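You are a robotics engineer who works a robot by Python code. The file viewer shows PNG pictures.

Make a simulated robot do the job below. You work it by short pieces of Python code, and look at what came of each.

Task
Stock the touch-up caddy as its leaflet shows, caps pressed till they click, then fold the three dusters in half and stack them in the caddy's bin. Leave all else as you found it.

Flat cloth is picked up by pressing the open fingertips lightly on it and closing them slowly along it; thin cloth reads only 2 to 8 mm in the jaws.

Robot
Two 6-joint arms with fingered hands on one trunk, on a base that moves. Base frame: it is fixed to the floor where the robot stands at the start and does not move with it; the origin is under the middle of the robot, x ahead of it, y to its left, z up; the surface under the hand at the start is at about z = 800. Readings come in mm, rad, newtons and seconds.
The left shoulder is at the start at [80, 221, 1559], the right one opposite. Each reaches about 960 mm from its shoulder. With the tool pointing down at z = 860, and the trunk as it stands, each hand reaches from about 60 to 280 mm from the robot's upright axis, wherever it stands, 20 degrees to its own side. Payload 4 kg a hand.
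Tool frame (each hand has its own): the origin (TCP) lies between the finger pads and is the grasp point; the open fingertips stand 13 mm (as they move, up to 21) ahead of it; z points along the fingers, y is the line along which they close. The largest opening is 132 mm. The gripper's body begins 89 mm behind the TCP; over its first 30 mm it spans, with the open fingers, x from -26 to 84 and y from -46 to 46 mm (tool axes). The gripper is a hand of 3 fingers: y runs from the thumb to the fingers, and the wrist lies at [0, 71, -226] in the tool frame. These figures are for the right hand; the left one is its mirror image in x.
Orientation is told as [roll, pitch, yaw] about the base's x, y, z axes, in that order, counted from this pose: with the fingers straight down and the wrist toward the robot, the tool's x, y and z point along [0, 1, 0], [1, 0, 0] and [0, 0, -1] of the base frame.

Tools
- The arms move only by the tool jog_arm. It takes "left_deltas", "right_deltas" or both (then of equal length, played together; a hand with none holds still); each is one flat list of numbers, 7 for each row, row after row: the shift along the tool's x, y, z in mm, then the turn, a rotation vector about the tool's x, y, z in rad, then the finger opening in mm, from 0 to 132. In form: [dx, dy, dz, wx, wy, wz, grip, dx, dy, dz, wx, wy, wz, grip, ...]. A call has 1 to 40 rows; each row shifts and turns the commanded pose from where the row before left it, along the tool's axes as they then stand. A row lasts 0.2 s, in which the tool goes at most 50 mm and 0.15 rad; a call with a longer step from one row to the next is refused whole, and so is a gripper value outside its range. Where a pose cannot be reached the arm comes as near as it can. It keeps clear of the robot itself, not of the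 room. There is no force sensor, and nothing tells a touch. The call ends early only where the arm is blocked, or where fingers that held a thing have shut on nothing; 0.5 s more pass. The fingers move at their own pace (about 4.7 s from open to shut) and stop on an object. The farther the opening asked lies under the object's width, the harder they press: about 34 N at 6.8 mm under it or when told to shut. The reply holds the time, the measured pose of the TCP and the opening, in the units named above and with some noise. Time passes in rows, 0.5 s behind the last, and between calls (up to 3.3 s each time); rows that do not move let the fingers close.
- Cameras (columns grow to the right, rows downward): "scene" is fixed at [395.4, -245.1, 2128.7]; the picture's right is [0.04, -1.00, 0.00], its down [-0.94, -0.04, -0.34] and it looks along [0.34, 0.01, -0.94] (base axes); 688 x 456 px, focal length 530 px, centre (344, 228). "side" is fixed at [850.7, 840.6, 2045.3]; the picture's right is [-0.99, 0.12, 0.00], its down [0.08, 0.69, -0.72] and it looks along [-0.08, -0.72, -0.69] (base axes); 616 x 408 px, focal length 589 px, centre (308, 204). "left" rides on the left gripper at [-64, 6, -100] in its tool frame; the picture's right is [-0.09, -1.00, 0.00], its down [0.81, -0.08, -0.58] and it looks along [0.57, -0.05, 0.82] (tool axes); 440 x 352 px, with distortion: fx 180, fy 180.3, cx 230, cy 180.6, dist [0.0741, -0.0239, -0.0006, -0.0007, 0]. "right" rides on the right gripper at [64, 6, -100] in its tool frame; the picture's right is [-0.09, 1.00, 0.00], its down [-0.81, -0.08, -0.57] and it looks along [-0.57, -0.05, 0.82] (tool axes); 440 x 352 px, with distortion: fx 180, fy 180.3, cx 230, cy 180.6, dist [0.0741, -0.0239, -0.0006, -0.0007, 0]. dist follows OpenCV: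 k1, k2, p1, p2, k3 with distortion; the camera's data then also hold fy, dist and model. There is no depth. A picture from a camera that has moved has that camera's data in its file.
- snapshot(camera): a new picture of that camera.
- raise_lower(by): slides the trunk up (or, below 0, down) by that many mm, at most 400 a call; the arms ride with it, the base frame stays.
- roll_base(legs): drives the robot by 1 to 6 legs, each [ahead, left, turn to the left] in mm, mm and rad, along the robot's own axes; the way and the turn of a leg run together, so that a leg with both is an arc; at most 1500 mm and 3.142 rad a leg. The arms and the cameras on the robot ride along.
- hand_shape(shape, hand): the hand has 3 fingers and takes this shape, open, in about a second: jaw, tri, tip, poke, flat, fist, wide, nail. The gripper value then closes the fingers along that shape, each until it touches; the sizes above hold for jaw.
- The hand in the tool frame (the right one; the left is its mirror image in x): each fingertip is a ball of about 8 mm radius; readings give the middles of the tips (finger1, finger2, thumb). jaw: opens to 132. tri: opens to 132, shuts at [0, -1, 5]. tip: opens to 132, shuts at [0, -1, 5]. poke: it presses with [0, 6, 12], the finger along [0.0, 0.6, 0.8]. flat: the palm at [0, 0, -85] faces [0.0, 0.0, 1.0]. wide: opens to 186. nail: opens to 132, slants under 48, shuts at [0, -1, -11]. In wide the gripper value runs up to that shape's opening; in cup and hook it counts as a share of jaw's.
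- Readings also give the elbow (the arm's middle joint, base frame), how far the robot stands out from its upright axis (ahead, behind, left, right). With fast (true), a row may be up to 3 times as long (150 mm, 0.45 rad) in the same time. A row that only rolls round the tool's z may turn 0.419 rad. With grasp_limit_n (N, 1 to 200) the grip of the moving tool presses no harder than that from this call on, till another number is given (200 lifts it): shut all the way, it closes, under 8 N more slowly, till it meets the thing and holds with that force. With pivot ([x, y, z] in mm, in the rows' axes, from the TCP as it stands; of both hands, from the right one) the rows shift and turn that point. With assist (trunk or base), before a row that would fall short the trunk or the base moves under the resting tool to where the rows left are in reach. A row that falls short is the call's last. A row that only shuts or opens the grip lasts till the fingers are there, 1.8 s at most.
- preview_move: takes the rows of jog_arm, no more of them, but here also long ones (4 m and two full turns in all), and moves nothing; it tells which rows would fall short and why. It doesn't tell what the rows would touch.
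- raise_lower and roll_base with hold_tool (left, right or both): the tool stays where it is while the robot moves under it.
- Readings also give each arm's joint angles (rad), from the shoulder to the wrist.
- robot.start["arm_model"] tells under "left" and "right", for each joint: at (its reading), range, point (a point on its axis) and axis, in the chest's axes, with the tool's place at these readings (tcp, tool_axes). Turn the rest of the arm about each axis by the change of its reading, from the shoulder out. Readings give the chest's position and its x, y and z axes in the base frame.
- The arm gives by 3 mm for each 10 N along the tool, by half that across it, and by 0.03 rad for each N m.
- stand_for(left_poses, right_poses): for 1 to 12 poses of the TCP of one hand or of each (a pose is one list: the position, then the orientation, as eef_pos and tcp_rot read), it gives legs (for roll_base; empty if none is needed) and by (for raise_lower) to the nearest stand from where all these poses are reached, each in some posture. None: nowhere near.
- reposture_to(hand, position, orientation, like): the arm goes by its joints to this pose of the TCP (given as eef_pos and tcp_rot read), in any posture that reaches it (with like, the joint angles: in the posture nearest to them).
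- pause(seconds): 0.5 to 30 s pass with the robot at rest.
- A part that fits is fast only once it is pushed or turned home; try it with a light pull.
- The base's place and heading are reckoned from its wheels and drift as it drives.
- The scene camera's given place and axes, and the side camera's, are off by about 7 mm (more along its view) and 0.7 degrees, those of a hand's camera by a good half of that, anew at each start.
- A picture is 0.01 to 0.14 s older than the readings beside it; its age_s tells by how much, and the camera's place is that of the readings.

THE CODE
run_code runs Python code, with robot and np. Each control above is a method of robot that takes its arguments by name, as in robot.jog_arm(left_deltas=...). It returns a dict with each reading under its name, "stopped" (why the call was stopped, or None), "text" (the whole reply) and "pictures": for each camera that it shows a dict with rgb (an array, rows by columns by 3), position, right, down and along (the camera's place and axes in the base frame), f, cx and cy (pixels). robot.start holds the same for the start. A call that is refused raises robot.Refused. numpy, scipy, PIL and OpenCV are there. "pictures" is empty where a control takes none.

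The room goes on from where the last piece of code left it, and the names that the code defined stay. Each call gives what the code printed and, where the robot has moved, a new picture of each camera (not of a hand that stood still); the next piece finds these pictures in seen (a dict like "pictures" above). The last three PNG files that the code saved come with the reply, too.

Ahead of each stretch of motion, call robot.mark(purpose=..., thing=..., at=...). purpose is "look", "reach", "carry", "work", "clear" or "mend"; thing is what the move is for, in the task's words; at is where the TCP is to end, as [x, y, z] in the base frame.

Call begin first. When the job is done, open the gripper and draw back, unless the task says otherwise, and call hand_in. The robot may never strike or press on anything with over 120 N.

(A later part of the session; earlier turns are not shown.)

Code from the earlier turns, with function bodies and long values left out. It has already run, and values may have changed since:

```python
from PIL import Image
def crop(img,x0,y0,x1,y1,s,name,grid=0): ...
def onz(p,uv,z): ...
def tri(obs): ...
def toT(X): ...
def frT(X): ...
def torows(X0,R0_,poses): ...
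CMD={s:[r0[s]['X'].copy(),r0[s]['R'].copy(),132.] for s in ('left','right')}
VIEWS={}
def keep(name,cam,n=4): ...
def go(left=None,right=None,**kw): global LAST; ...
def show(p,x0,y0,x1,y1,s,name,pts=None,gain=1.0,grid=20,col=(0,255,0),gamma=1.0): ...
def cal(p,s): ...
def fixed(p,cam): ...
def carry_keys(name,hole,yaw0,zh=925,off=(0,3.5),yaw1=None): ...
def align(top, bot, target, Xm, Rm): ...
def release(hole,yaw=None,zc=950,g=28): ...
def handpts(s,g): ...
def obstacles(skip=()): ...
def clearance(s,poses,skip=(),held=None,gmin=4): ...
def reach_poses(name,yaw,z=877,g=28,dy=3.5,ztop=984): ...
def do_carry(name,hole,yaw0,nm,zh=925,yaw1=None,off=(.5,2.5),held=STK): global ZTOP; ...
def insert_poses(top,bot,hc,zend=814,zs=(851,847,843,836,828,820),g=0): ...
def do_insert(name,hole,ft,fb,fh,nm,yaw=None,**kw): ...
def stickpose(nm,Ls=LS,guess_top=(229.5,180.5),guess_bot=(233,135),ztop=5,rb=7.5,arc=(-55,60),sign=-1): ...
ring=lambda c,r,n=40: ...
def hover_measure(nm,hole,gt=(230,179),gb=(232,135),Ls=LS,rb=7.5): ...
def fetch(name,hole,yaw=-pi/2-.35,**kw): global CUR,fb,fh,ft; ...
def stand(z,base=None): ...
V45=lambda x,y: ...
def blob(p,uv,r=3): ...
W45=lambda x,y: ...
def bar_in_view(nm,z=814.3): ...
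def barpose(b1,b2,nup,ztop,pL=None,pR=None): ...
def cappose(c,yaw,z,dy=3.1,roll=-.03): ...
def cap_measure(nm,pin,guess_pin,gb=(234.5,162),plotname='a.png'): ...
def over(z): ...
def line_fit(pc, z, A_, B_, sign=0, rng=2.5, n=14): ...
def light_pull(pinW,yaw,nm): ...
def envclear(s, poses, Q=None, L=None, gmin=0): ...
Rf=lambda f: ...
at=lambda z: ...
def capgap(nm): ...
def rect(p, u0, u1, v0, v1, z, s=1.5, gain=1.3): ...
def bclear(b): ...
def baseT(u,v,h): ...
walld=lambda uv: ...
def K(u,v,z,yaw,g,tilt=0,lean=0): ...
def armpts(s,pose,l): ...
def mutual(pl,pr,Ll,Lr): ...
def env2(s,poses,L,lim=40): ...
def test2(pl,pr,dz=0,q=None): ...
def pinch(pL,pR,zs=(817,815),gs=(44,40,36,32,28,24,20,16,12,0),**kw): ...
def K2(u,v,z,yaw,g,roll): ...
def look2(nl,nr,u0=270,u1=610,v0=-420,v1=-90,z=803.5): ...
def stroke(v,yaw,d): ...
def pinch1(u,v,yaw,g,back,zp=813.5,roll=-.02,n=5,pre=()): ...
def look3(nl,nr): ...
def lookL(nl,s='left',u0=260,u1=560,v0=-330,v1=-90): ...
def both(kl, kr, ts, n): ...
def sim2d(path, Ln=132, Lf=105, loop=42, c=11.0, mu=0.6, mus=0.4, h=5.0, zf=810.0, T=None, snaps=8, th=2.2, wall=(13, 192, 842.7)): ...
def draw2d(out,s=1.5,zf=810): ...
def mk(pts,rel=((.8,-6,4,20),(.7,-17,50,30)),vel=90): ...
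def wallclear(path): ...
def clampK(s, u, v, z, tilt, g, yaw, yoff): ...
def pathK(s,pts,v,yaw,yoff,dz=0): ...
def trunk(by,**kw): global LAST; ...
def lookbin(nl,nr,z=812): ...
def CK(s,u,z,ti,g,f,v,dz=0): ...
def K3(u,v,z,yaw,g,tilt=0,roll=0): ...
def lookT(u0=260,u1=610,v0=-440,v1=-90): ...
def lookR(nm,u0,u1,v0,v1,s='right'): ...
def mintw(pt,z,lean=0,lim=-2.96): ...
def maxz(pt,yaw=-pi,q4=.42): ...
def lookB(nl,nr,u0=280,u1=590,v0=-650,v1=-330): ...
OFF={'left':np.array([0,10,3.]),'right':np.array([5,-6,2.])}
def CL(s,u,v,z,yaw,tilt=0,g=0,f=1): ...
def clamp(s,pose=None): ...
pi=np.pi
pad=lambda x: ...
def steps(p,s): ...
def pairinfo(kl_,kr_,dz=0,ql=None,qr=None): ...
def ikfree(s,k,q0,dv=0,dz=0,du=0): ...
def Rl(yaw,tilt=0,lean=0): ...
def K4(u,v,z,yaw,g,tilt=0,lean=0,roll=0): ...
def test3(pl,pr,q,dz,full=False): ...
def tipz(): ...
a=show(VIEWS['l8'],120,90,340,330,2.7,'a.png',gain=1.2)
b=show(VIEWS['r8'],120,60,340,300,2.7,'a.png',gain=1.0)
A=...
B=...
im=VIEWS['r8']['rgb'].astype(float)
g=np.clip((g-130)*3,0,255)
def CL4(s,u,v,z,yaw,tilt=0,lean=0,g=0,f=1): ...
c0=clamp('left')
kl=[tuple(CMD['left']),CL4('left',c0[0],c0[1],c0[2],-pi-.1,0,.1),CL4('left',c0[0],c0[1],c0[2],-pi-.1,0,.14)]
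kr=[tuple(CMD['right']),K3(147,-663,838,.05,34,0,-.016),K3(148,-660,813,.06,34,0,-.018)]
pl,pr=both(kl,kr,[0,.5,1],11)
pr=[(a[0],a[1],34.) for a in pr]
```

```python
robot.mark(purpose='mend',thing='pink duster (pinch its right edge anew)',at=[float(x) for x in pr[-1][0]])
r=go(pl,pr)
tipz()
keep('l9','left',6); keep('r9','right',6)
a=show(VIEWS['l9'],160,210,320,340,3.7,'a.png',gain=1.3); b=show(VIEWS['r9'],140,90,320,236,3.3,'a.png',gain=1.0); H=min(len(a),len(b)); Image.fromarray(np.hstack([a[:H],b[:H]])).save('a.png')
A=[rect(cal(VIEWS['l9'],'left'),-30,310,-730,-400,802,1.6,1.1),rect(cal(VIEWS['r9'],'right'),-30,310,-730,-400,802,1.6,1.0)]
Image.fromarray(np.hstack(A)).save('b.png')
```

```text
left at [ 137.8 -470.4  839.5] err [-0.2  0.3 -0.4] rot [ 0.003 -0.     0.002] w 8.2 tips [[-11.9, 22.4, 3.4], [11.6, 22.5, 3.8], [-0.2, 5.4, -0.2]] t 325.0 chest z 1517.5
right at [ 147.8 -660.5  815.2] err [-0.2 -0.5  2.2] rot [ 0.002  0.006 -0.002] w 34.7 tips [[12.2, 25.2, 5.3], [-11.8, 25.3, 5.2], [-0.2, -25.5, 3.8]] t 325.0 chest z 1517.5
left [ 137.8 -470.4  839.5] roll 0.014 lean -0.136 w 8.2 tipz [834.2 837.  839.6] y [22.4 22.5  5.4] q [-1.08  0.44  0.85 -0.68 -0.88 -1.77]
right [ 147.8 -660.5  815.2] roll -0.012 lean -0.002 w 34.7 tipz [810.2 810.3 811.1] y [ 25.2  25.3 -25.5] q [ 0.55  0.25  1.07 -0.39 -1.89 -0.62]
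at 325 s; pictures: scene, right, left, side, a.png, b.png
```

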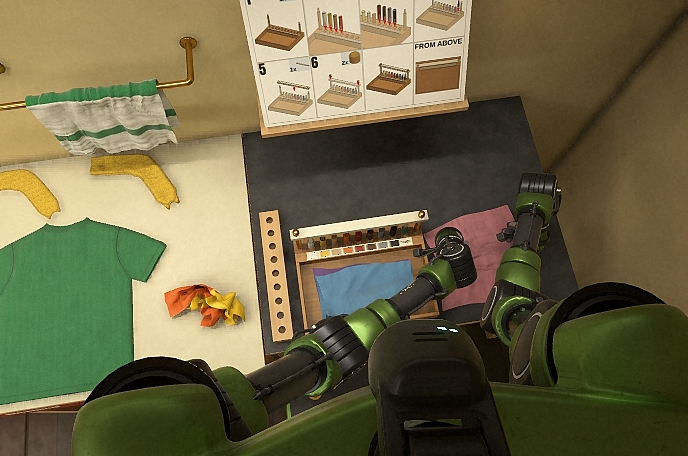

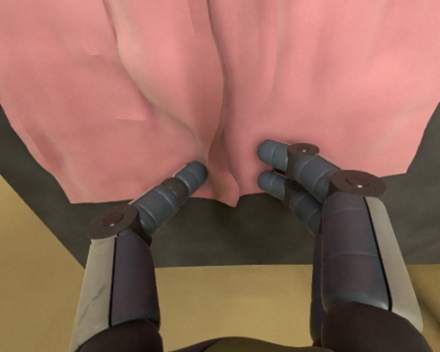

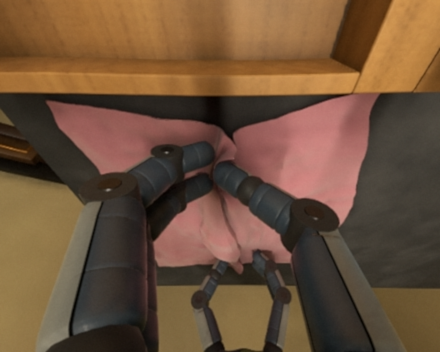

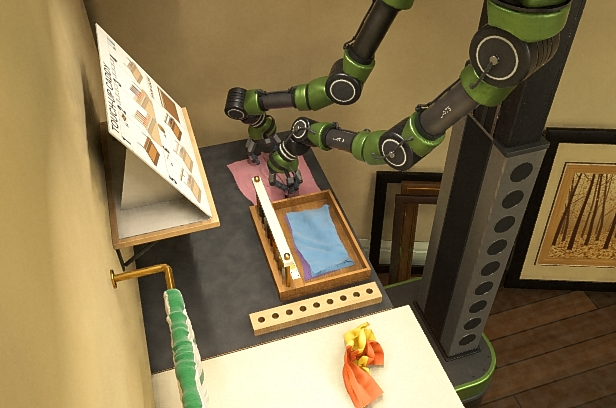

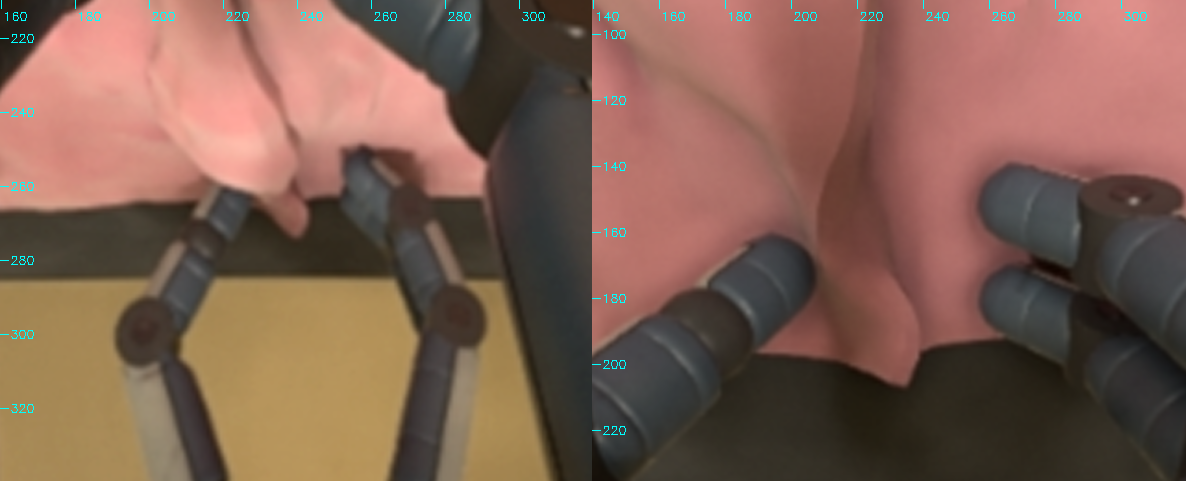

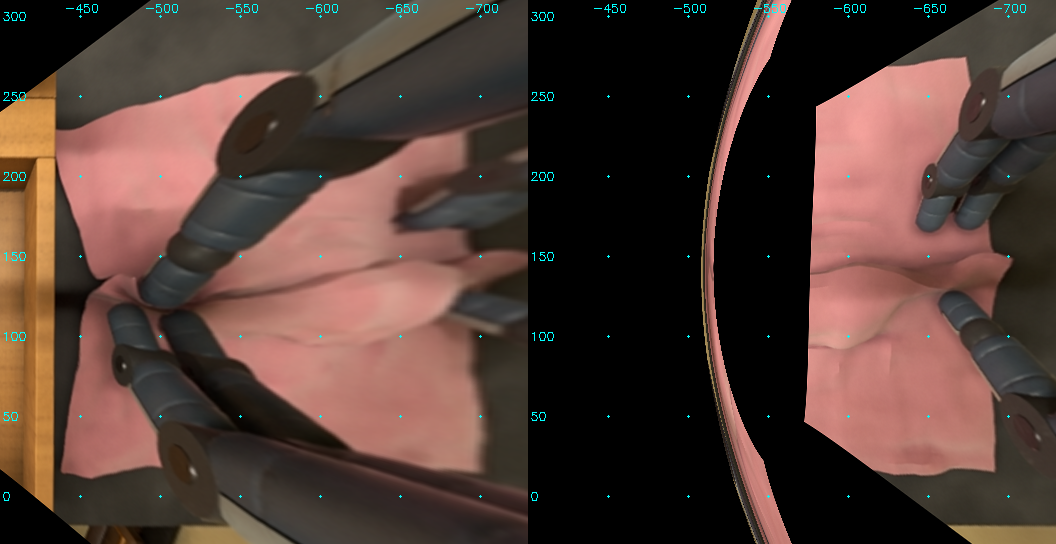

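```python
b=(CMD['right'][0]+[0,0,-.3],CMD['right'][1],0.)
r=go(None,[b]*5,grasp_limit_n=15)
tipz()
keep('l10','left',6); keep('r10','right',6)
a=show(VIEWS['l10'],160,210,320,340,3.7,'a.png',gain=1.3); b=show(VIEWS['r10'],140,90,320,236,3.3,'a.png',gain=1.0); H=min(len(a),len(b)); Image.fromarray(np.hstack([a[:H],b[:H]])).save('a.png')
A=[rect(cal(VIEWS['l10'],'left'),-30,310,-730,-400,802,1.6,1.1),rect(cal(VIEWS['r10'],'right'),-30,310,-730,-400,802,1.6,1.0)]
Image.fromarray(np.hstack(A)).save('b.png')
```

```text
right at [ 147.9 -660.2  813.9] err [-0.1 -0.2  1.2] rot [ 0.002 -0.001 -0.002] w 5.6 tips [[12.1, -2.8, 3.9], [-12.1, -2.6, 3.2], [0.0, -16.7, 1.7]] t 327.9 chest z 1517.4
left [ 138.  -470.7  839.4] roll 0.012 lean -0.136 w 8.2 tipz [834.1 835.8 839.5] y [22.4 22.1  5.4] q [-1.08  0.44  0.85 -0.68 -0.88 -1.77]
right [ 147.9 -660.2  813.9] roll -0.019 lean -0.002 w 5.6 tipz [810.  810.6 811.9] y [ -2.8  -2.6 -16.7] q [ 0.55  0.25  1.07 -0.38 -1.88 -0.62]
at 328 s; pictures: scene, right, side, a.png, b.png
```

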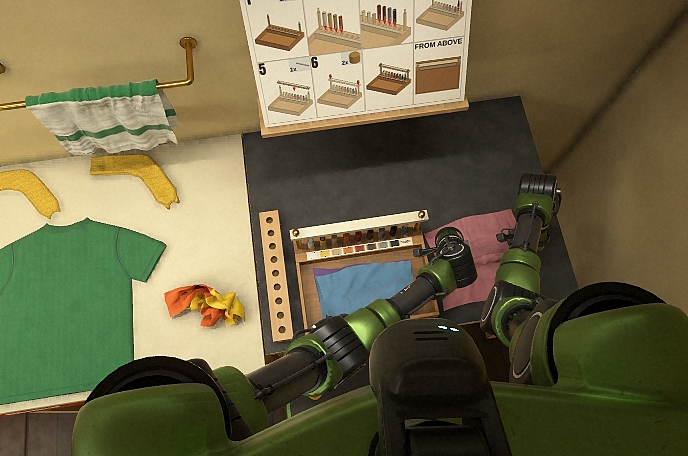

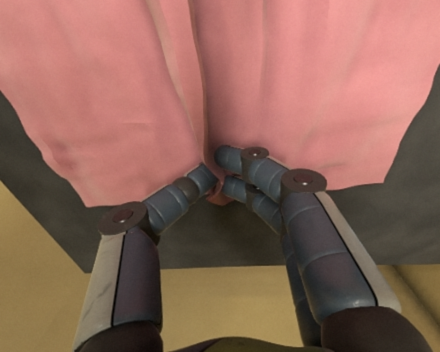

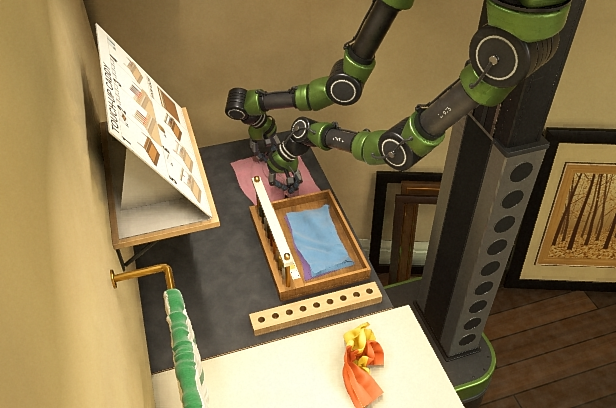

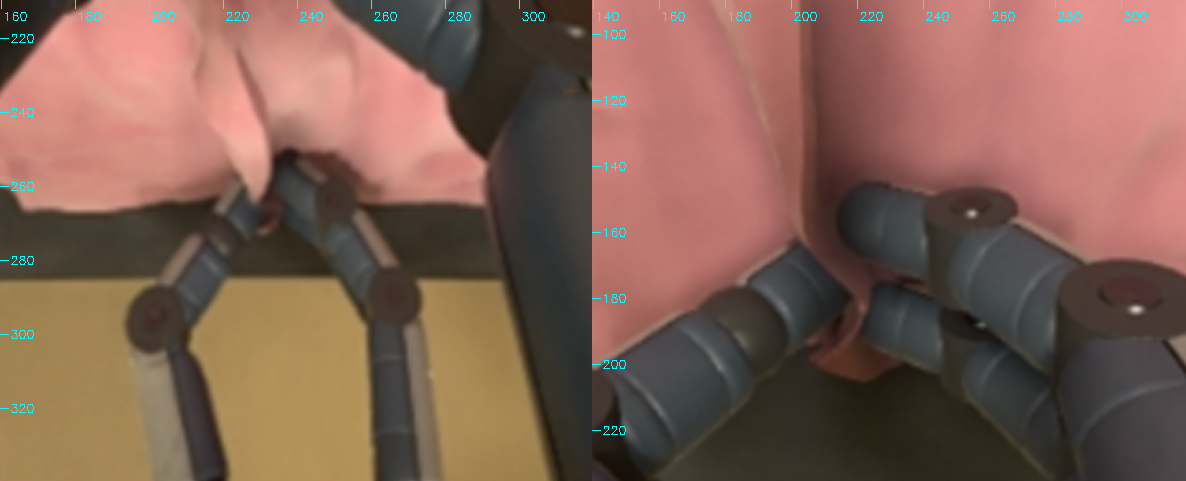

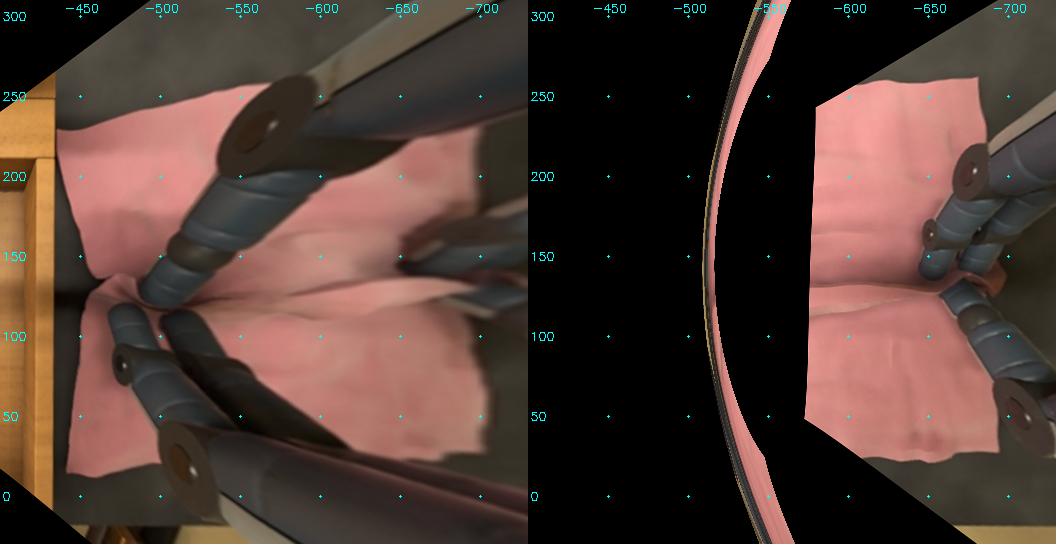

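```python
OFF['right']=np.array([0,-10.,2.])
robot.mark(purpose='carry',thing='pink duster',at=[float(x) for x in frT((62,-257,848))])
r=trunk(66)
tipz()
keep('l11','left',4); keep('r11','right',4)
a=show(VIEWS['l11'],120,60,340,330,2.7,'a.png',gain=1.2); b=show(VIEWS['r11'],120,0,340,270,2.7,'a.png',gain=1.0); Image.fromarray(np.hstack([a,b])).save('a.png')
print(clamp('left'),clamp('right'))
```

```text
trunk rose 66.1 None
 meas [ 138.01 -470.97  904.9 ] err [ 0.04 -0.27 -0.97] [0.004 0.002 0.001]
 meas [ 148.02 -660.81  878.8 ] err [ 0.02 -0.81  0.1 ] [ 0.002 -0.001 -0.002]
left [ 138.  -471.   904.9] roll 0.012 lean -0.136 w 8.2 tipz [899.6 901.3 905. ] y [22.4 22.1  5.4] q [-1.08  0.44  0.85 -0.69 -0.88 -1.77]
right [ 148.  -660.8  878.8] roll -0.019 lean -0.002 w 5.5 tipz [874.9 875.7 876.8] y [ -2.8  -2.9 -16.7] q [ 0.55  0.25  1.07 -0.38 -1.88 -0.61]
[ 124.043 -469.6    903.696] [ 138.056 -660.597  876.52 ]
at 329 s; pictures: scene, right, left, side, a.png
```

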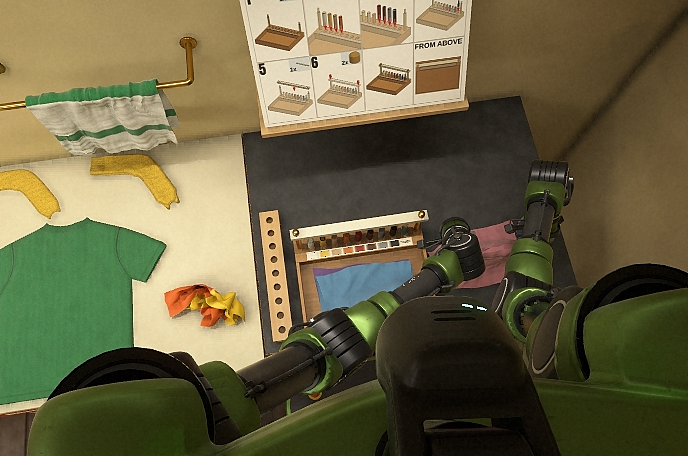

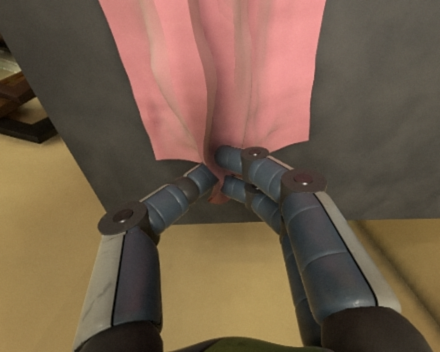

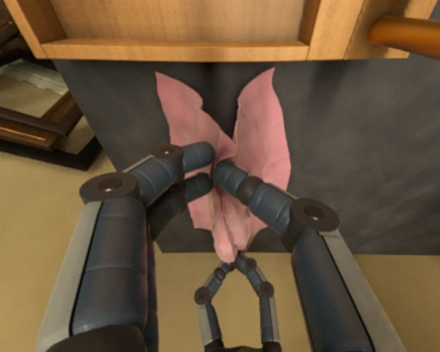

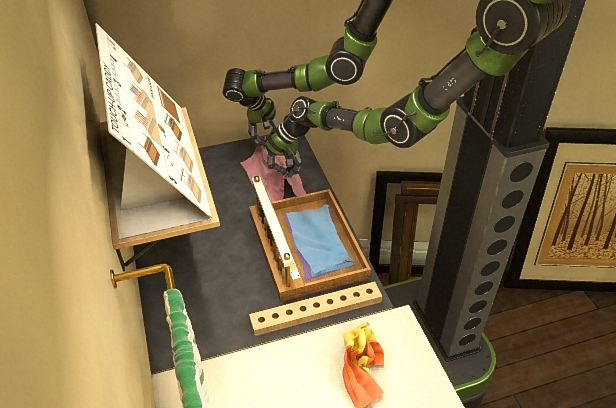

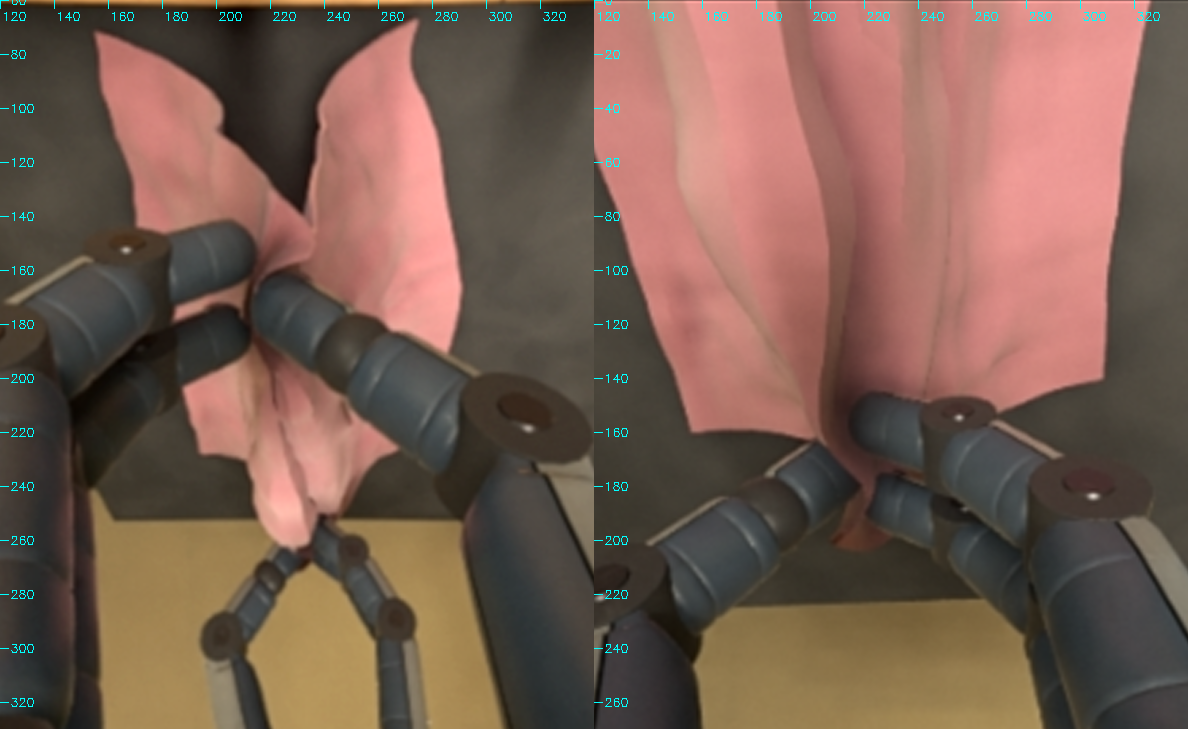

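```python
kl=[tuple(CMD['left']),CL4('left',130,-467,955,-pi-.08,.08,.12),CL4('left',138,-436,997,-pi-.05,.18,.1),CL4('left',152,-300,1002,-pi,.26,.05),CL4('left',168,-186,996,-pi,.3,0),CL4('left',172,-160,982,-pi,.3,0)]
kr=[tuple(CMD['right']),CL4('right',135,-658,948,.04,.22),CL4('right',138,-628,997,.02,.44),CL4('right',152,-493,1002,0,.5),CL4('right',168,-379,996,0,.48),CL4('right',172,-353,982,0,.44)]
pl,pr=both(kl,kr,[0,.19,.36,.63,.86,1],26); q=test2(pl,pr)
print(steps(pl,'left')[0],steps(pr,'right')[0],steps(pr,'right')[1].max())
print([round(float(np.linalg.norm(clamp('left',a)-clamp('right',b)))) for a,b in zip(pl,pr)])
print([(round(clamp('left',a)[1]),round(clamp('left',a)[2])) for a in pl])
pv=robot.preview_move(left_deltas=torows(CMD['left'][0],CMD['left'][1],pl),right_deltas=torows(CMD['right'][0],CMD['right'][1],pr)); print(pv['text'])
```

```text
left n 26 err 0.1 maxdq 0.08 qmin [-1.11 -0.24  0.86 -0.8  -1.16 -2.2 ] qmax [-0.67  0.44  1.86 -0.68 -0.87 -1.78] elbow zmin 1207 wrist umax 67
 env {'bar': (34, 25, 'hand')}
right n 26 err 0.1 maxdq 0.10 qmin [-0.21 -0.22  1.1  -0.38 -2.   -0.72] qmax [ 0.62  0.24  1.99  0.06 -1.89  0.23] elbow zmin 1207 wrist umax 210
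 env {'bar': (37, 25, 'hand')}
mutual [31. 29. 27. 26. 25. 24. 23. 24. 28. 33. 39. 48. 58. 68. 70. 69. 67. 66. 65. 64. 63. 63. 63. 63. 63. 63.]
[ 5.  6.  7.  9. 10. 10. 12. 15. 17. 15. 16. 23. 28. 30. 29. 26. 27. 27. 23. 18. 12.  9.  7.  5.  4.  3.] [ 7.  9. 11. 12. 13. 14. 15. 18. 19. 15. 15. 22. 27. 30. 29. 26. 27. 27. 23. 18. 12.  9.  7.  5.  4.  3.] 0.063
[193, 192, 192, 191, 191, 191, 191, 192, 192, 192, 192, 193, 193, 193, 193, 193, 193, 193, 193, 193, 193, 193, 193, 193, 193, 193]
[(-470, 908), (-470, 914), (-470, 922), (-469, 930), (-469, 939), (-468, 949), (-466, 961), (-460, 974), (-451, 988), (-439, 996), (-423, 998), (-401, 1000), (-373, 1001), (-344, 1002), (-315, 1002), (-289, 1002), (-262, 1001), (-236, 1000), (-213, 999), (-195, 997), (-183, 996), (-175, 993), (-169, 990), (-164, 987), (-161, 984), (-160, 982)]
every row is in reach
left fingertips at the last pose, as now bent (base frame): [[726.0, -162.0, 977.0], [731.0, -185.0, 976.0], [743.0, -171.0, 986.0]]
right fingertips at the last pose, as now bent (base frame): [[777.0, -349.0, 984.0], [781.0, -373.0, 985.0], [766.0, -363.0, 980.0]]
at 329 s; pictures: scene, side
```

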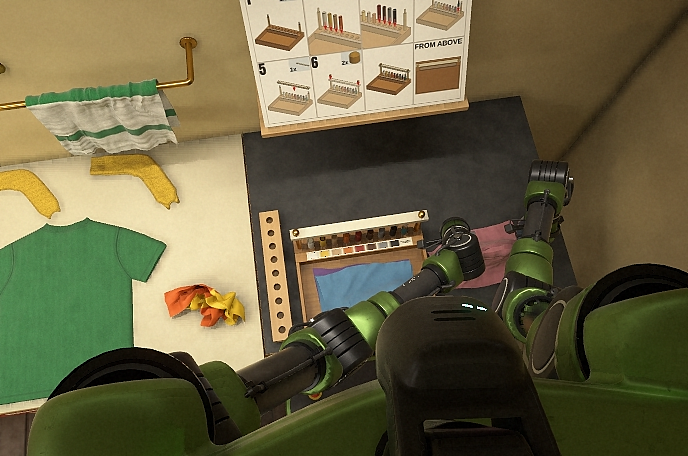

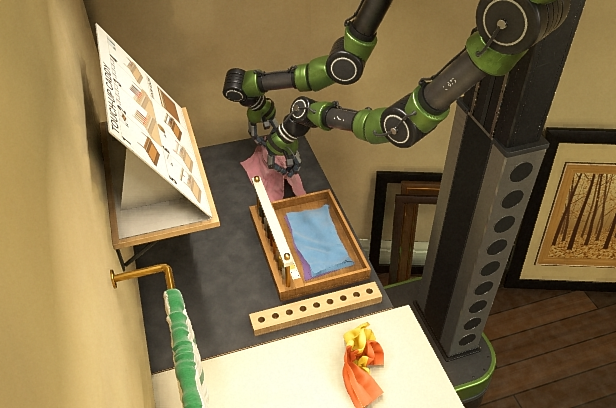

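```python
kl=[tuple(CMD['left']),CL4('left',130,-467,955,-pi-.08,.08,.12),CL4('left',138,-438,998,-pi-.05,.18,.1),CL4('left',150,-300,1002,-pi,.26,.05),CL4('left',163,-186,996,-pi,.3,0),CL4('left',167,-160,982,-pi,.3,0)]
kr=[tuple(CMD['right']),CL4('right',135,-658,948,.04,.24),CL4('right',138,-630,998,.02,.46),CL4('right',150,-493,1002,0,.52),CL4('right',163,-379,996,0,.5),CL4('right',167,-353,982,0,.46)]
pl,pr=both(kl,kr,[0,.19,.36,.63,.86,1],26); q=test2(pl,pr)
r=go(pl,pr)
tipz()
lookbin('l12','r12',860)
```

```text
left n 26 err 0.1 maxdq 0.08 qmin [-1.11 -0.25  0.86 -0.81 -1.17 -2.19] qmax [-0.68  0.44  1.87 -0.68 -0.88 -1.78] elbow zmin 1207 wrist umax 67
 env {'bar': (36, 25, 'hand')}
right n 26 err 0.1 maxdq 0.10 qmin [-0.22 -0.24  1.1  -0.38 -1.98 -0.72] qmax [ 0.63  0.24  2.01  0.05 -1.89  0.23] elbow zmin 1207 wrist umax 210
 env {}
mutual [31. 29. 28. 27. 26. 25. 24. 25. 29. 34. 40. 49. 58. 68. 70. 69. 67. 66. 65. 64. 63. 63. 63. 63. 63. 63.]
left at [ 179.8 -160.1  987.9] err [ 0.1 -0.1 -0.1] rot [ 0.002 -0.002 -0.001] w 8.1 tips [[-11.9, 20.6, 4.2], [11.9, 22.1, 5.0], [-0.2, 5.4, -0.2]] t 335.8 chest z 1583.5
right at [ 175.  -353.4  988.9] err [-0.  -0.4  0.7] rot [-0.003 -0.004 -0.004] w 5.1 tips [[12.1, -2.8, 3.9], [-12.3, -2.9, 3.0], [0.0, -16.7, 1.7]] t 335.8 chest z 1583.5
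left [ 179.8 -160.1  987.9] roll 0.297 lean 0.002 w 8.1 tipz [977.8 976.5 986.5] y [20.6 22.1  5.4] q [-0.69 -0.26  1.86 -0.77 -0.88 -2.18]
right [ 175.  -353.4  988.9] roll -0.448 lean 0.003 w 5.1 tipz [984.1 985.  979.9] y [ -2.8  -2.9 -16.7] q [-0.22 -0.17  1.9   0.05 -1.95  0.24]
at 336 s; pictures: scene, right, left, side, a.png, b.png
```

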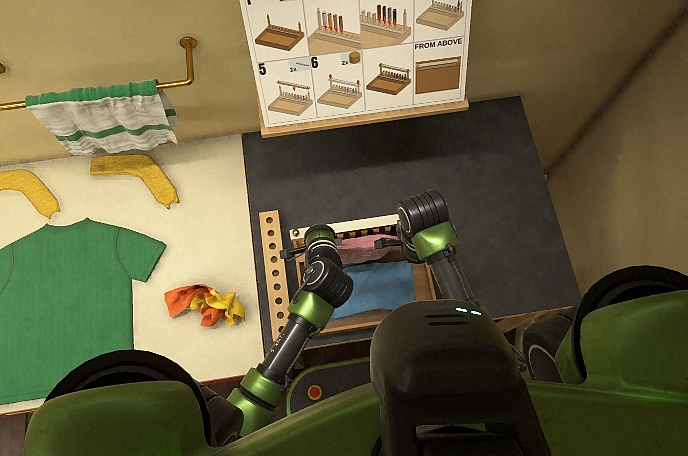

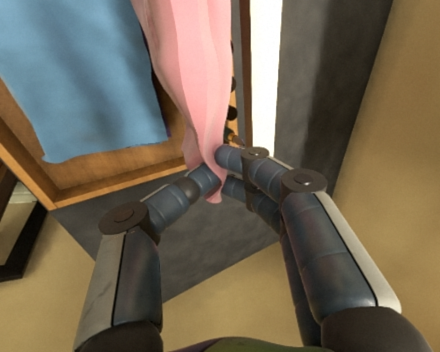

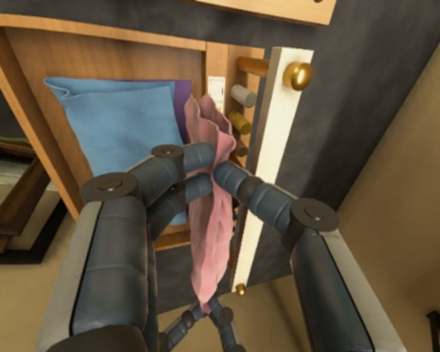

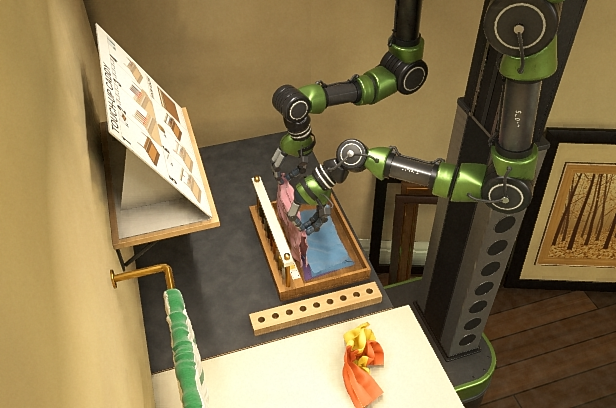

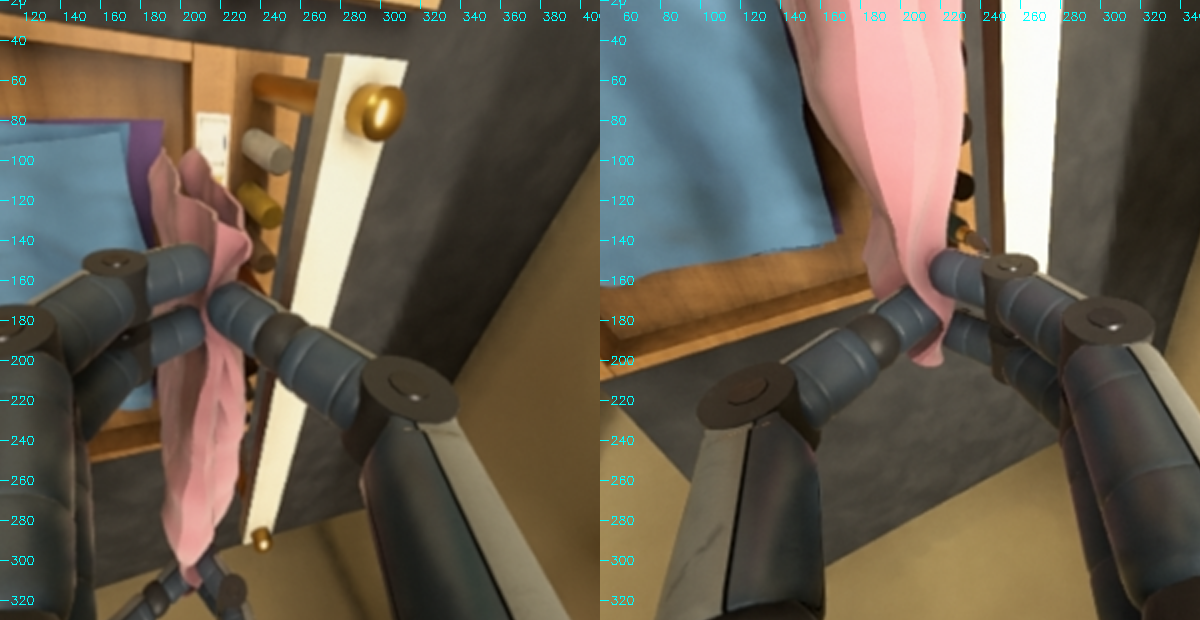

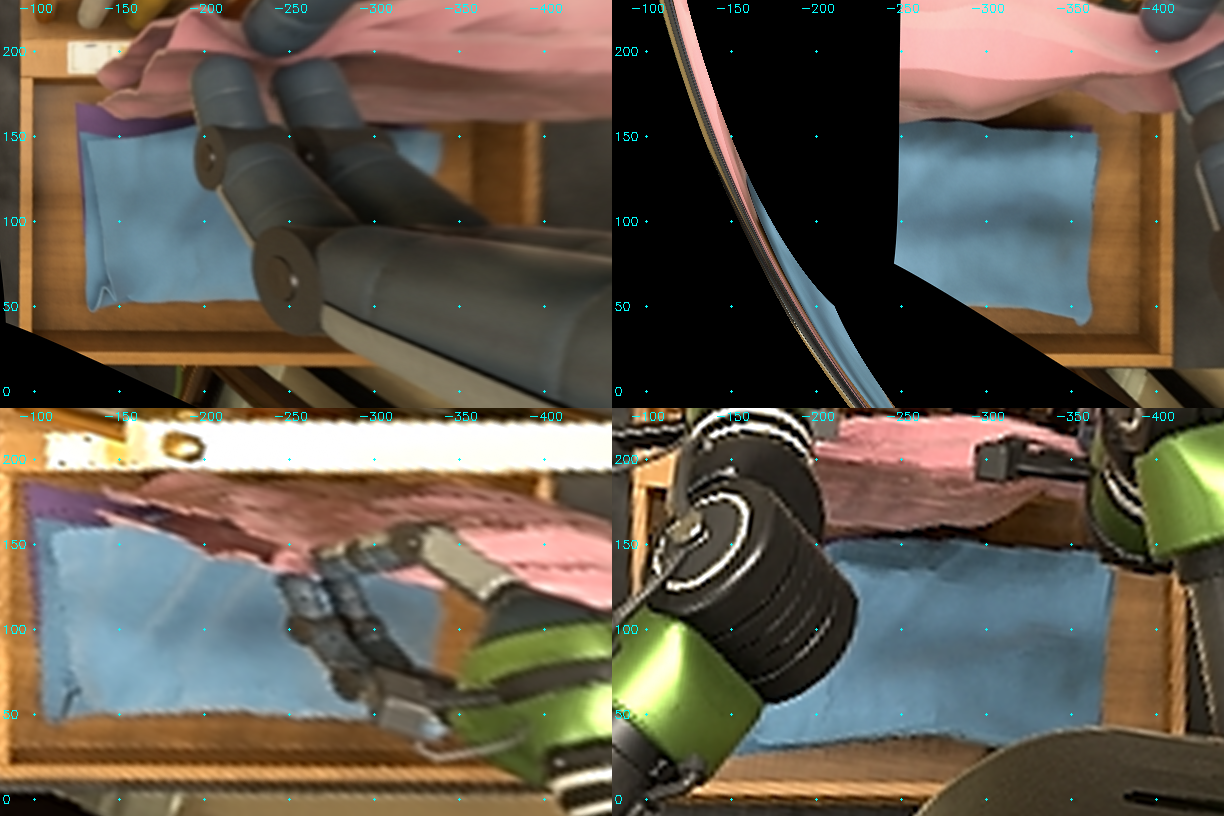

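```python
keep('l12','left',8); keep('r12','right',8); keep('sd','side',12)
a=show(VIEWS['l12'],170,80,250,200,7,'a.png',gain=1.1); b=show(VIEWS['r12'],160,100,240,220,7,'a.png',gain=1.0); Image.fromarray(np.hstack([a,b])).save('a.png')
show(VIEWS['sd'],265,160,345,285,8,'b.png',gain=1.0)
```

```text
at 336 s; pictures: a.png, b.png
```

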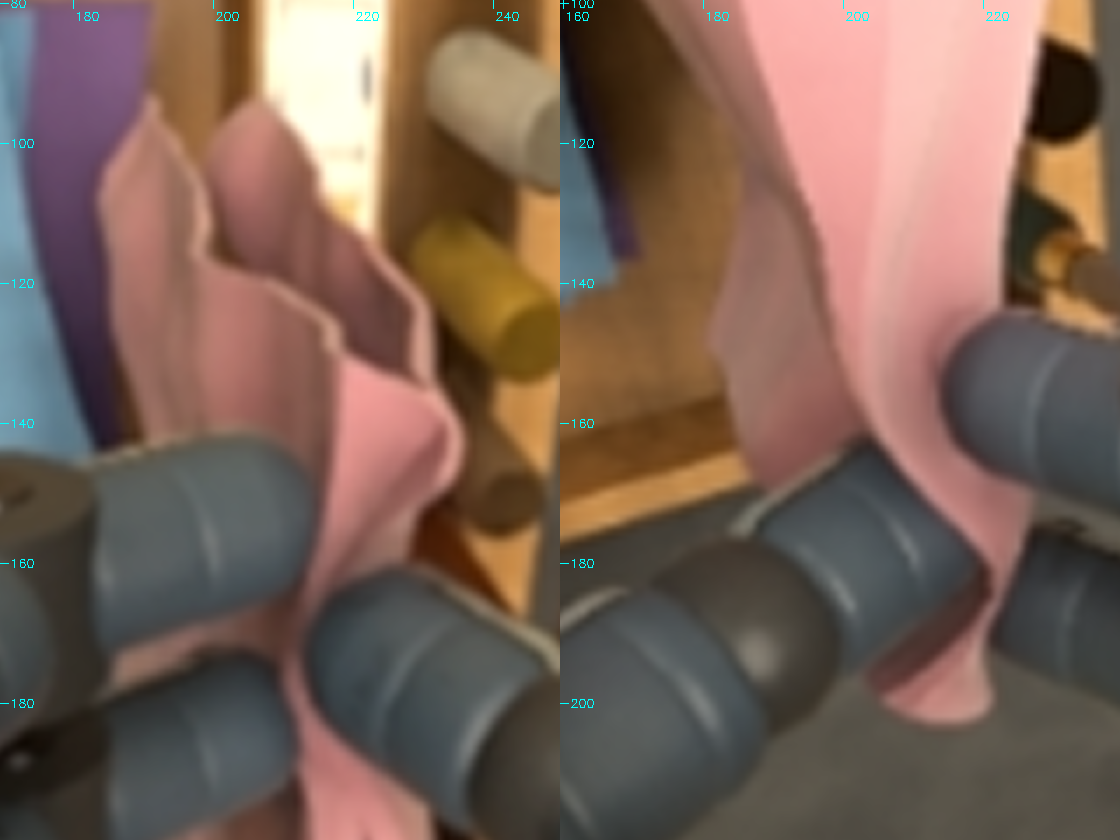

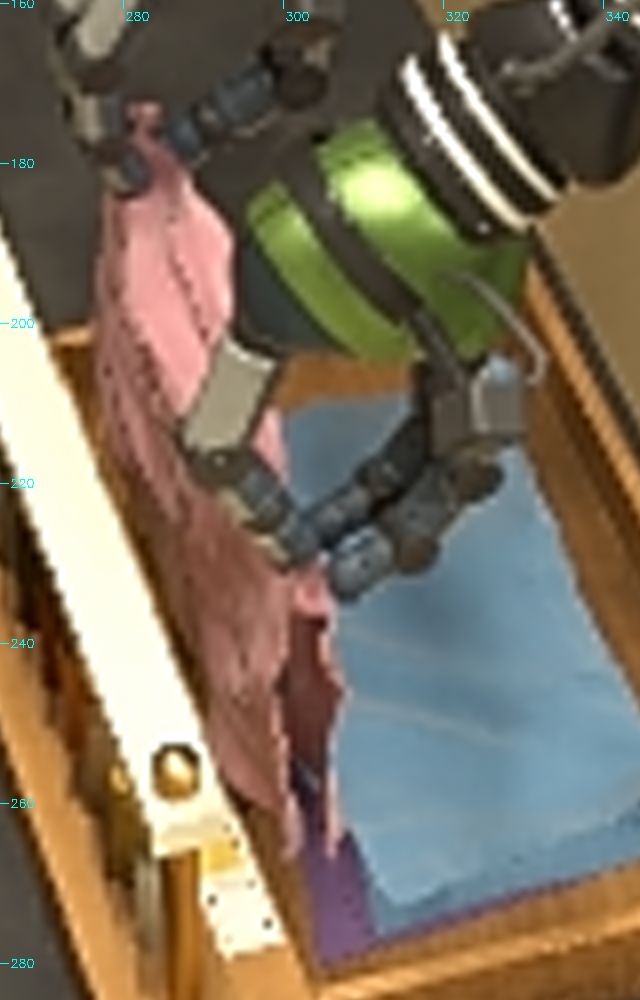

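```python
L=cal(VIEWS['l12'],'left'); Rr=cal(VIEWS['r12'],'right'); S=fixed(VIEWS['sd'],'side')
for name,obs in {'L near':[(L,(191,93)),(S,(306.2,266.5))],'L far':[(L,(206,93.5)),(S,(301.2,267))]}.items():
    X,e=tri(obs); print(name,toT(X).round(1),e)
for px in [(181,148),(188,168),(186,125)]: print('R',px,[toT(onz(Rr,px,z)).round(0).tolist() for z in (860,875)])
for px in [(277,210),(280,218),(286,225),(290,248),(294,257)]: print('S',px,[toT(onz(S,px,z)).round(0).tolist() for z in (850,865)])
import time; t0=time.time()
res={}
for nm,(Ln,Lf,lp) in {'R':(110,124,55),'L':(123,113,53)}.items():
    pts=[(167,982,.4),(167,955,.35),(150,930,.3),(110,890,.25),(75,858,.2),(54,848,.15)]
    o=sim2d(mk(pts),Ln=Ln,Lf=Lf,loop=lp,zf=821); res[nm]=draw2d(o,zf=821)
Image.fromarray(np.vstack([res['R'],res['L']])).save('a.png'); print(time.time()-t0)
```

```text
L near [ 168.9 -136.5  860.2] [0.1, 0.1]
L far [ 183.6 -134.9  865.8] [0.6, 0.6]
R (181, 148) [[164.0, -380.0, 860.0], [162.0, -373.0, 875.0]]
R (188, 168) [[166.0, -410.0, 860.0], [164.0, -402.0, 875.0]]
R (186, 125) [[177.0, -354.0, 860.0], [174.0, -349.0, 875.0]]
S (277, 210) [[181.0, -373.0, 850.0], [185.0, -358.0, 865.0]]
S (280, 218) [[182.0, -339.0, 850.0], [186.0, -325.0, 865.0]]
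S (286, 225) [[174.0, -307.0, 850.0], [177.0, -293.0, 865.0]]
S (290, 248) [[188.0, -220.0, 850.0], [191.0, -208.0, 865.0]]
S (294, 257) [[187.0, -186.0, 850.0], [191.0, -174.0, 865.0]]
edges [154. 822.] [172. 822.] umin 22 umax 172 height 11
edges [170. 822.] [161. 824.] umin 24 umax 170 height 11
7.908899784088135
at 336 s; pictures: a.png
```

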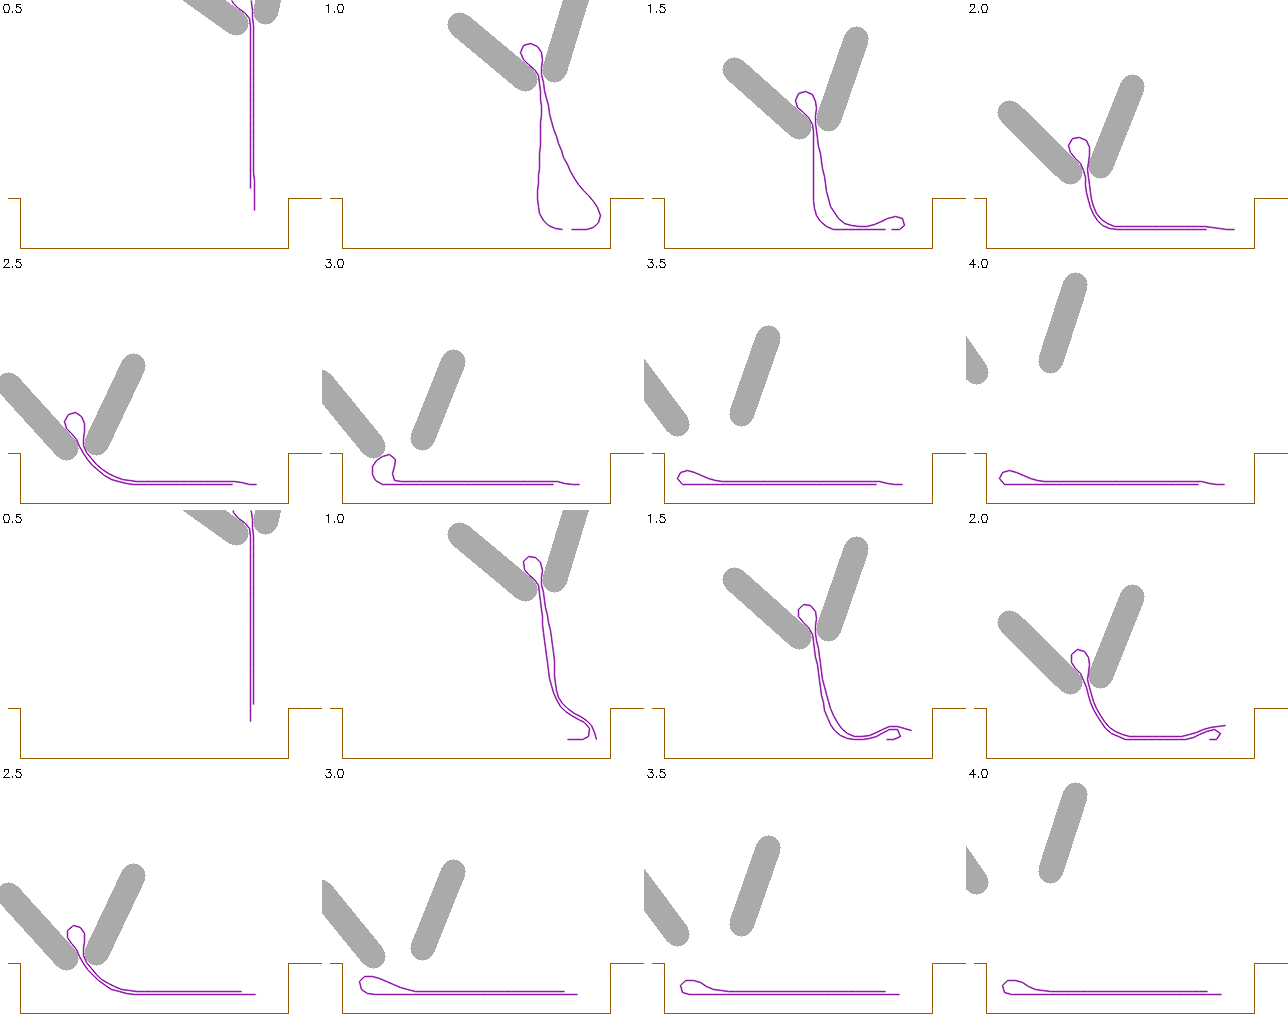

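```python
PL=[(164,960,.29),(159,946,.27),(146,930,.25),(108,892,.2),(73,863,.16),(50,851,.14)]
PR=[(166,957,.40),(162,941,.36),(149,925,.33),(110,888,.26),(72,861,.18),(48,850,.14)]
kl=[tuple(CMD['left'])]+[CL4('left',u,-160,z,-pi,t) for u,z,t in PL]
kr=[tuple(CMD['right'])]+[CL4('right',u,-354,z,0,t) for u,z,t in PR]
P=np.array([(167,982)]+[p[:2] for p in PR]); ts=np.r_[0,np.cumsum(np.linalg.norm(np.diff(P,axis=0),axis=1))]; ts/=ts[-1]
pl,pr=both(kl,kr,ts,15); q=test2(pl,pr); print(steps(pr,'right')[0])
res=[]
for nm,(Ln,Lf,lp),PP in (('R',(110,124,55),PR),('L',(122,116,51),PL)):
    for c_ in (11,16):
        o=sim2d(mk([(167,982,.35)]+PP,vel=70),Ln=Ln,Lf=Lf,loop=lp,zf=817,c=c_); im=draw2d(o,s=1.1,zf=817); res.append(im)
Image.fromarray(np.vstack(res)).save('a.png')
```

```text
left n 15 err 0.1 maxdq 0.04 qmin [-0.92 -0.32  1.56 -0.88 -0.87 -2.18] qmax [-0.68 -0.24  1.83 -0.76 -0.82 -1.76] elbow zmin 1210 wrist umax 46
 env {'bar': (22, 3, 'hand'), 'sticks': (33, 3, 'hand'), 'front': (25, 14, 'hand')}
right n 15 err 0.1 maxdq 0.05 qmin [-0.24 -0.21  1.53  0.06 -1.95  0.21] qmax [-0.2  -0.11  1.86  0.13 -1.86  0.24] elbow zmin 1207 wrist umax 157
 env {'bar': (23, 3, 'hand'), 'capR': (35, 3, 'hand'), 'sticks': (33, 3, 'hand'), 'front': (20, 14, 'hand')}
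mutual [63. 64. 65. 65. 65. 65. 65. 65. 65. 65. 65. 64. 64. 64. 64.]
[ 6.  9. 11. 14. 14. 16. 17. 17. 16. 16. 15. 13. 11.  9.  6.]
edges [146. 818.] [163. 818.] umin 14 umax 163 height 12
edges [145. 818.] [162. 818.] umin 14 umax 162 height 15
edges [157. 818.] [153. 820.] umin 14 umax 157 height 11
edges [157. 818.] [151. 820.] umin 15 umax 157 height 15
at 336 s; pictures: a.png
```

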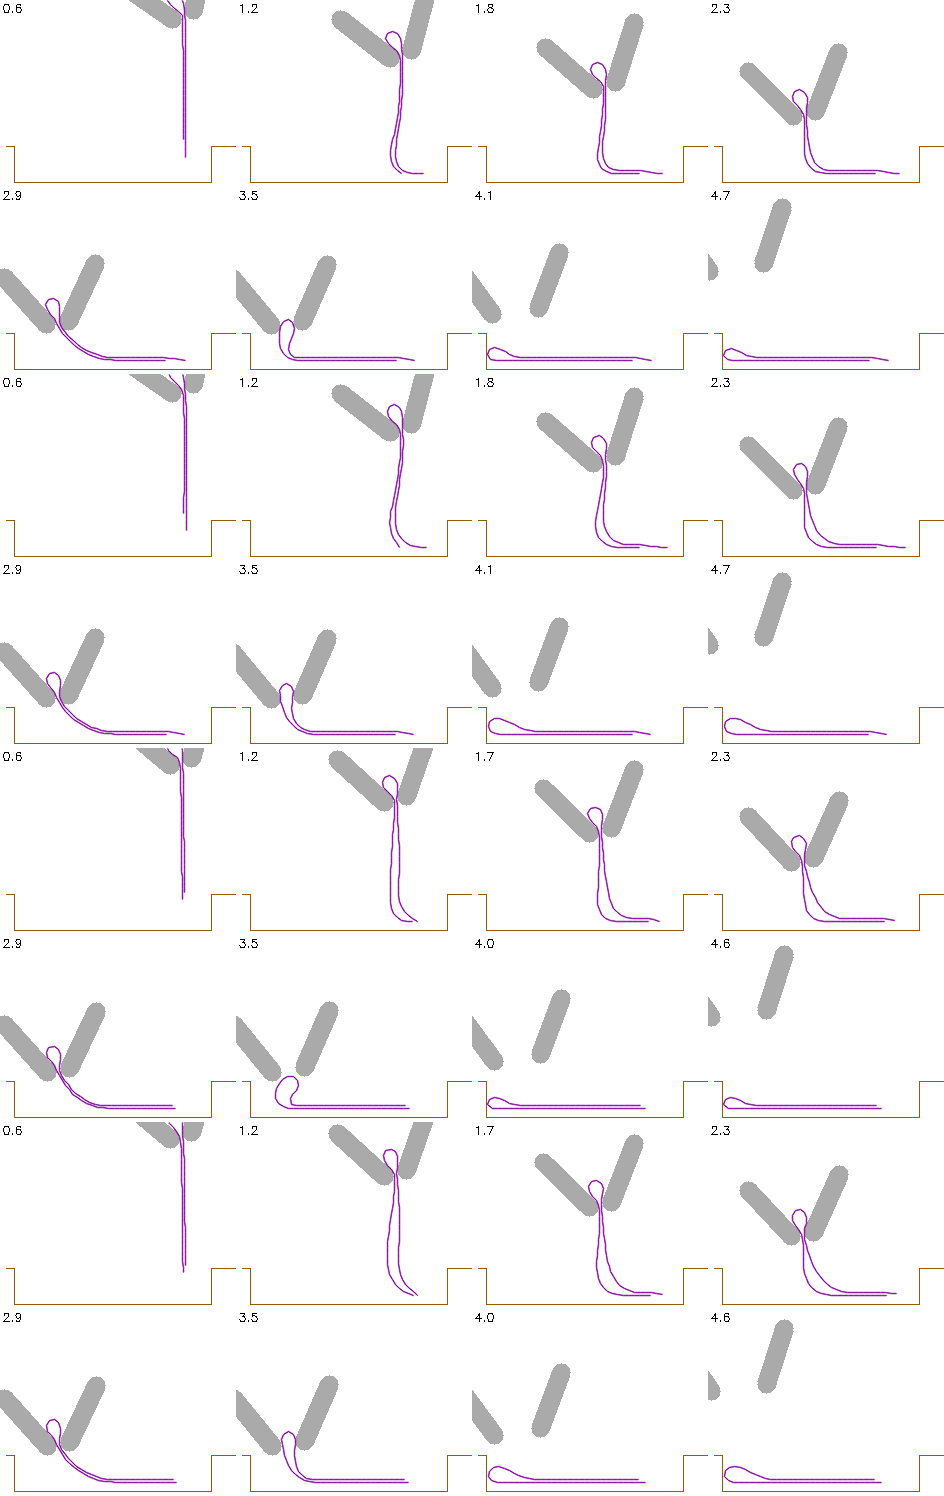

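```python
PL=[(164,960,.29),(159,946,.27),(146,930,.25),(110,892,.2),(80,863,.16),(61,848,.14)]
PR=[(166,957,.40),(162,941,.36),(149,925,.33),(112,888,.26),(79,861,.18),(58,847,.14)]
kl=[tuple(CMD['left'])]+[CL4('left',u,-160,z,-pi,t) for u,z,t in PL]
kr=[tuple(CMD['right'])]+[CL4('right',u,-354,z,0,t) for u,z,t in PR]
P=np.array([(167,982)]+[p[:2] for p in PR]); ts=np.r_[0,np.cumsum(np.linalg.norm(np.diff(P,axis=0),axis=1))]; ts/=ts[-1]
pl,pr=both(kl,kr,ts,15); q=test2(pl,pr)
r=go(pl,pr)
tipz()
lookbin('l13','r13',824)
```

```text
left n 15 err 0.1 maxdq 0.04 qmin [-0.88 -0.3   1.53 -0.88 -0.87 -2.18] qmax [-0.68 -0.24  1.83 -0.76 -0.82 -1.79] elbow zmin 1210 wrist umax 46
 env {'bar': (22, 3, 'hand'), 'sticks': (33, 3, 'hand'), 'front': (31, 14, 'hand')}
right n 15 err 0.1 maxdq 0.05 qmin [-0.23 -0.18  1.49  0.06 -1.95  0.21] qmax [-0.2  -0.11  1.86  0.13 -1.86  0.23] elbow zmin 1207 wrist umax 156
 env {'bar': (23, 3, 'hand'), 'capR': (35, 3, 'hand'), 'sticks': (33, 3, 'hand'), 'front': (25, 14, 'hand')}
mutual [63. 64. 65. 65. 65. 65. 65. 65. 65. 65. 65. 64. 64. 64. 64.]
left at [  73.7 -160.   851.5] err [-0.9  0.  -0.4] rot [ 0.002 -0.001  0.003] w 8.1 tips [[-11.9, 20.6, 4.2], [11.9, 22.1, 5.0], [-0.2, 5.4, -0.2]] t 339.4 chest z 1583.5
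right at [  66.8 -354.4  851.3] err [-0.8 -0.4  0.9] rot [ 0.002 -0.005 -0.006] w 5.1 tips [[12.1, -2.8, 3.9], [-12.3, -2.9, 3.0], [0.0, -16.7, 1.7]] t 339.4 chest z 1583.5
left [  73.7 -160.   851.5] roll 0.141 lean 0.002 w 8.1 tipz [844.5 843.4 850.9] y [20.6 22.1  5.4] q [-0.9  -0.31  1.54 -0.89 -0.85 -1.77]
right [  66.8 -354.4  851.3] roll -0.144 lean -0.002 w 5.1 tipz [847.1 847.9 847.2] y [ -2.8  -2.9 -16.7] q [-0.23 -0.2   1.51  0.13 -1.85  0.24]
at 339 s; pictures: scene, right, left, side, a.png, b.png
```

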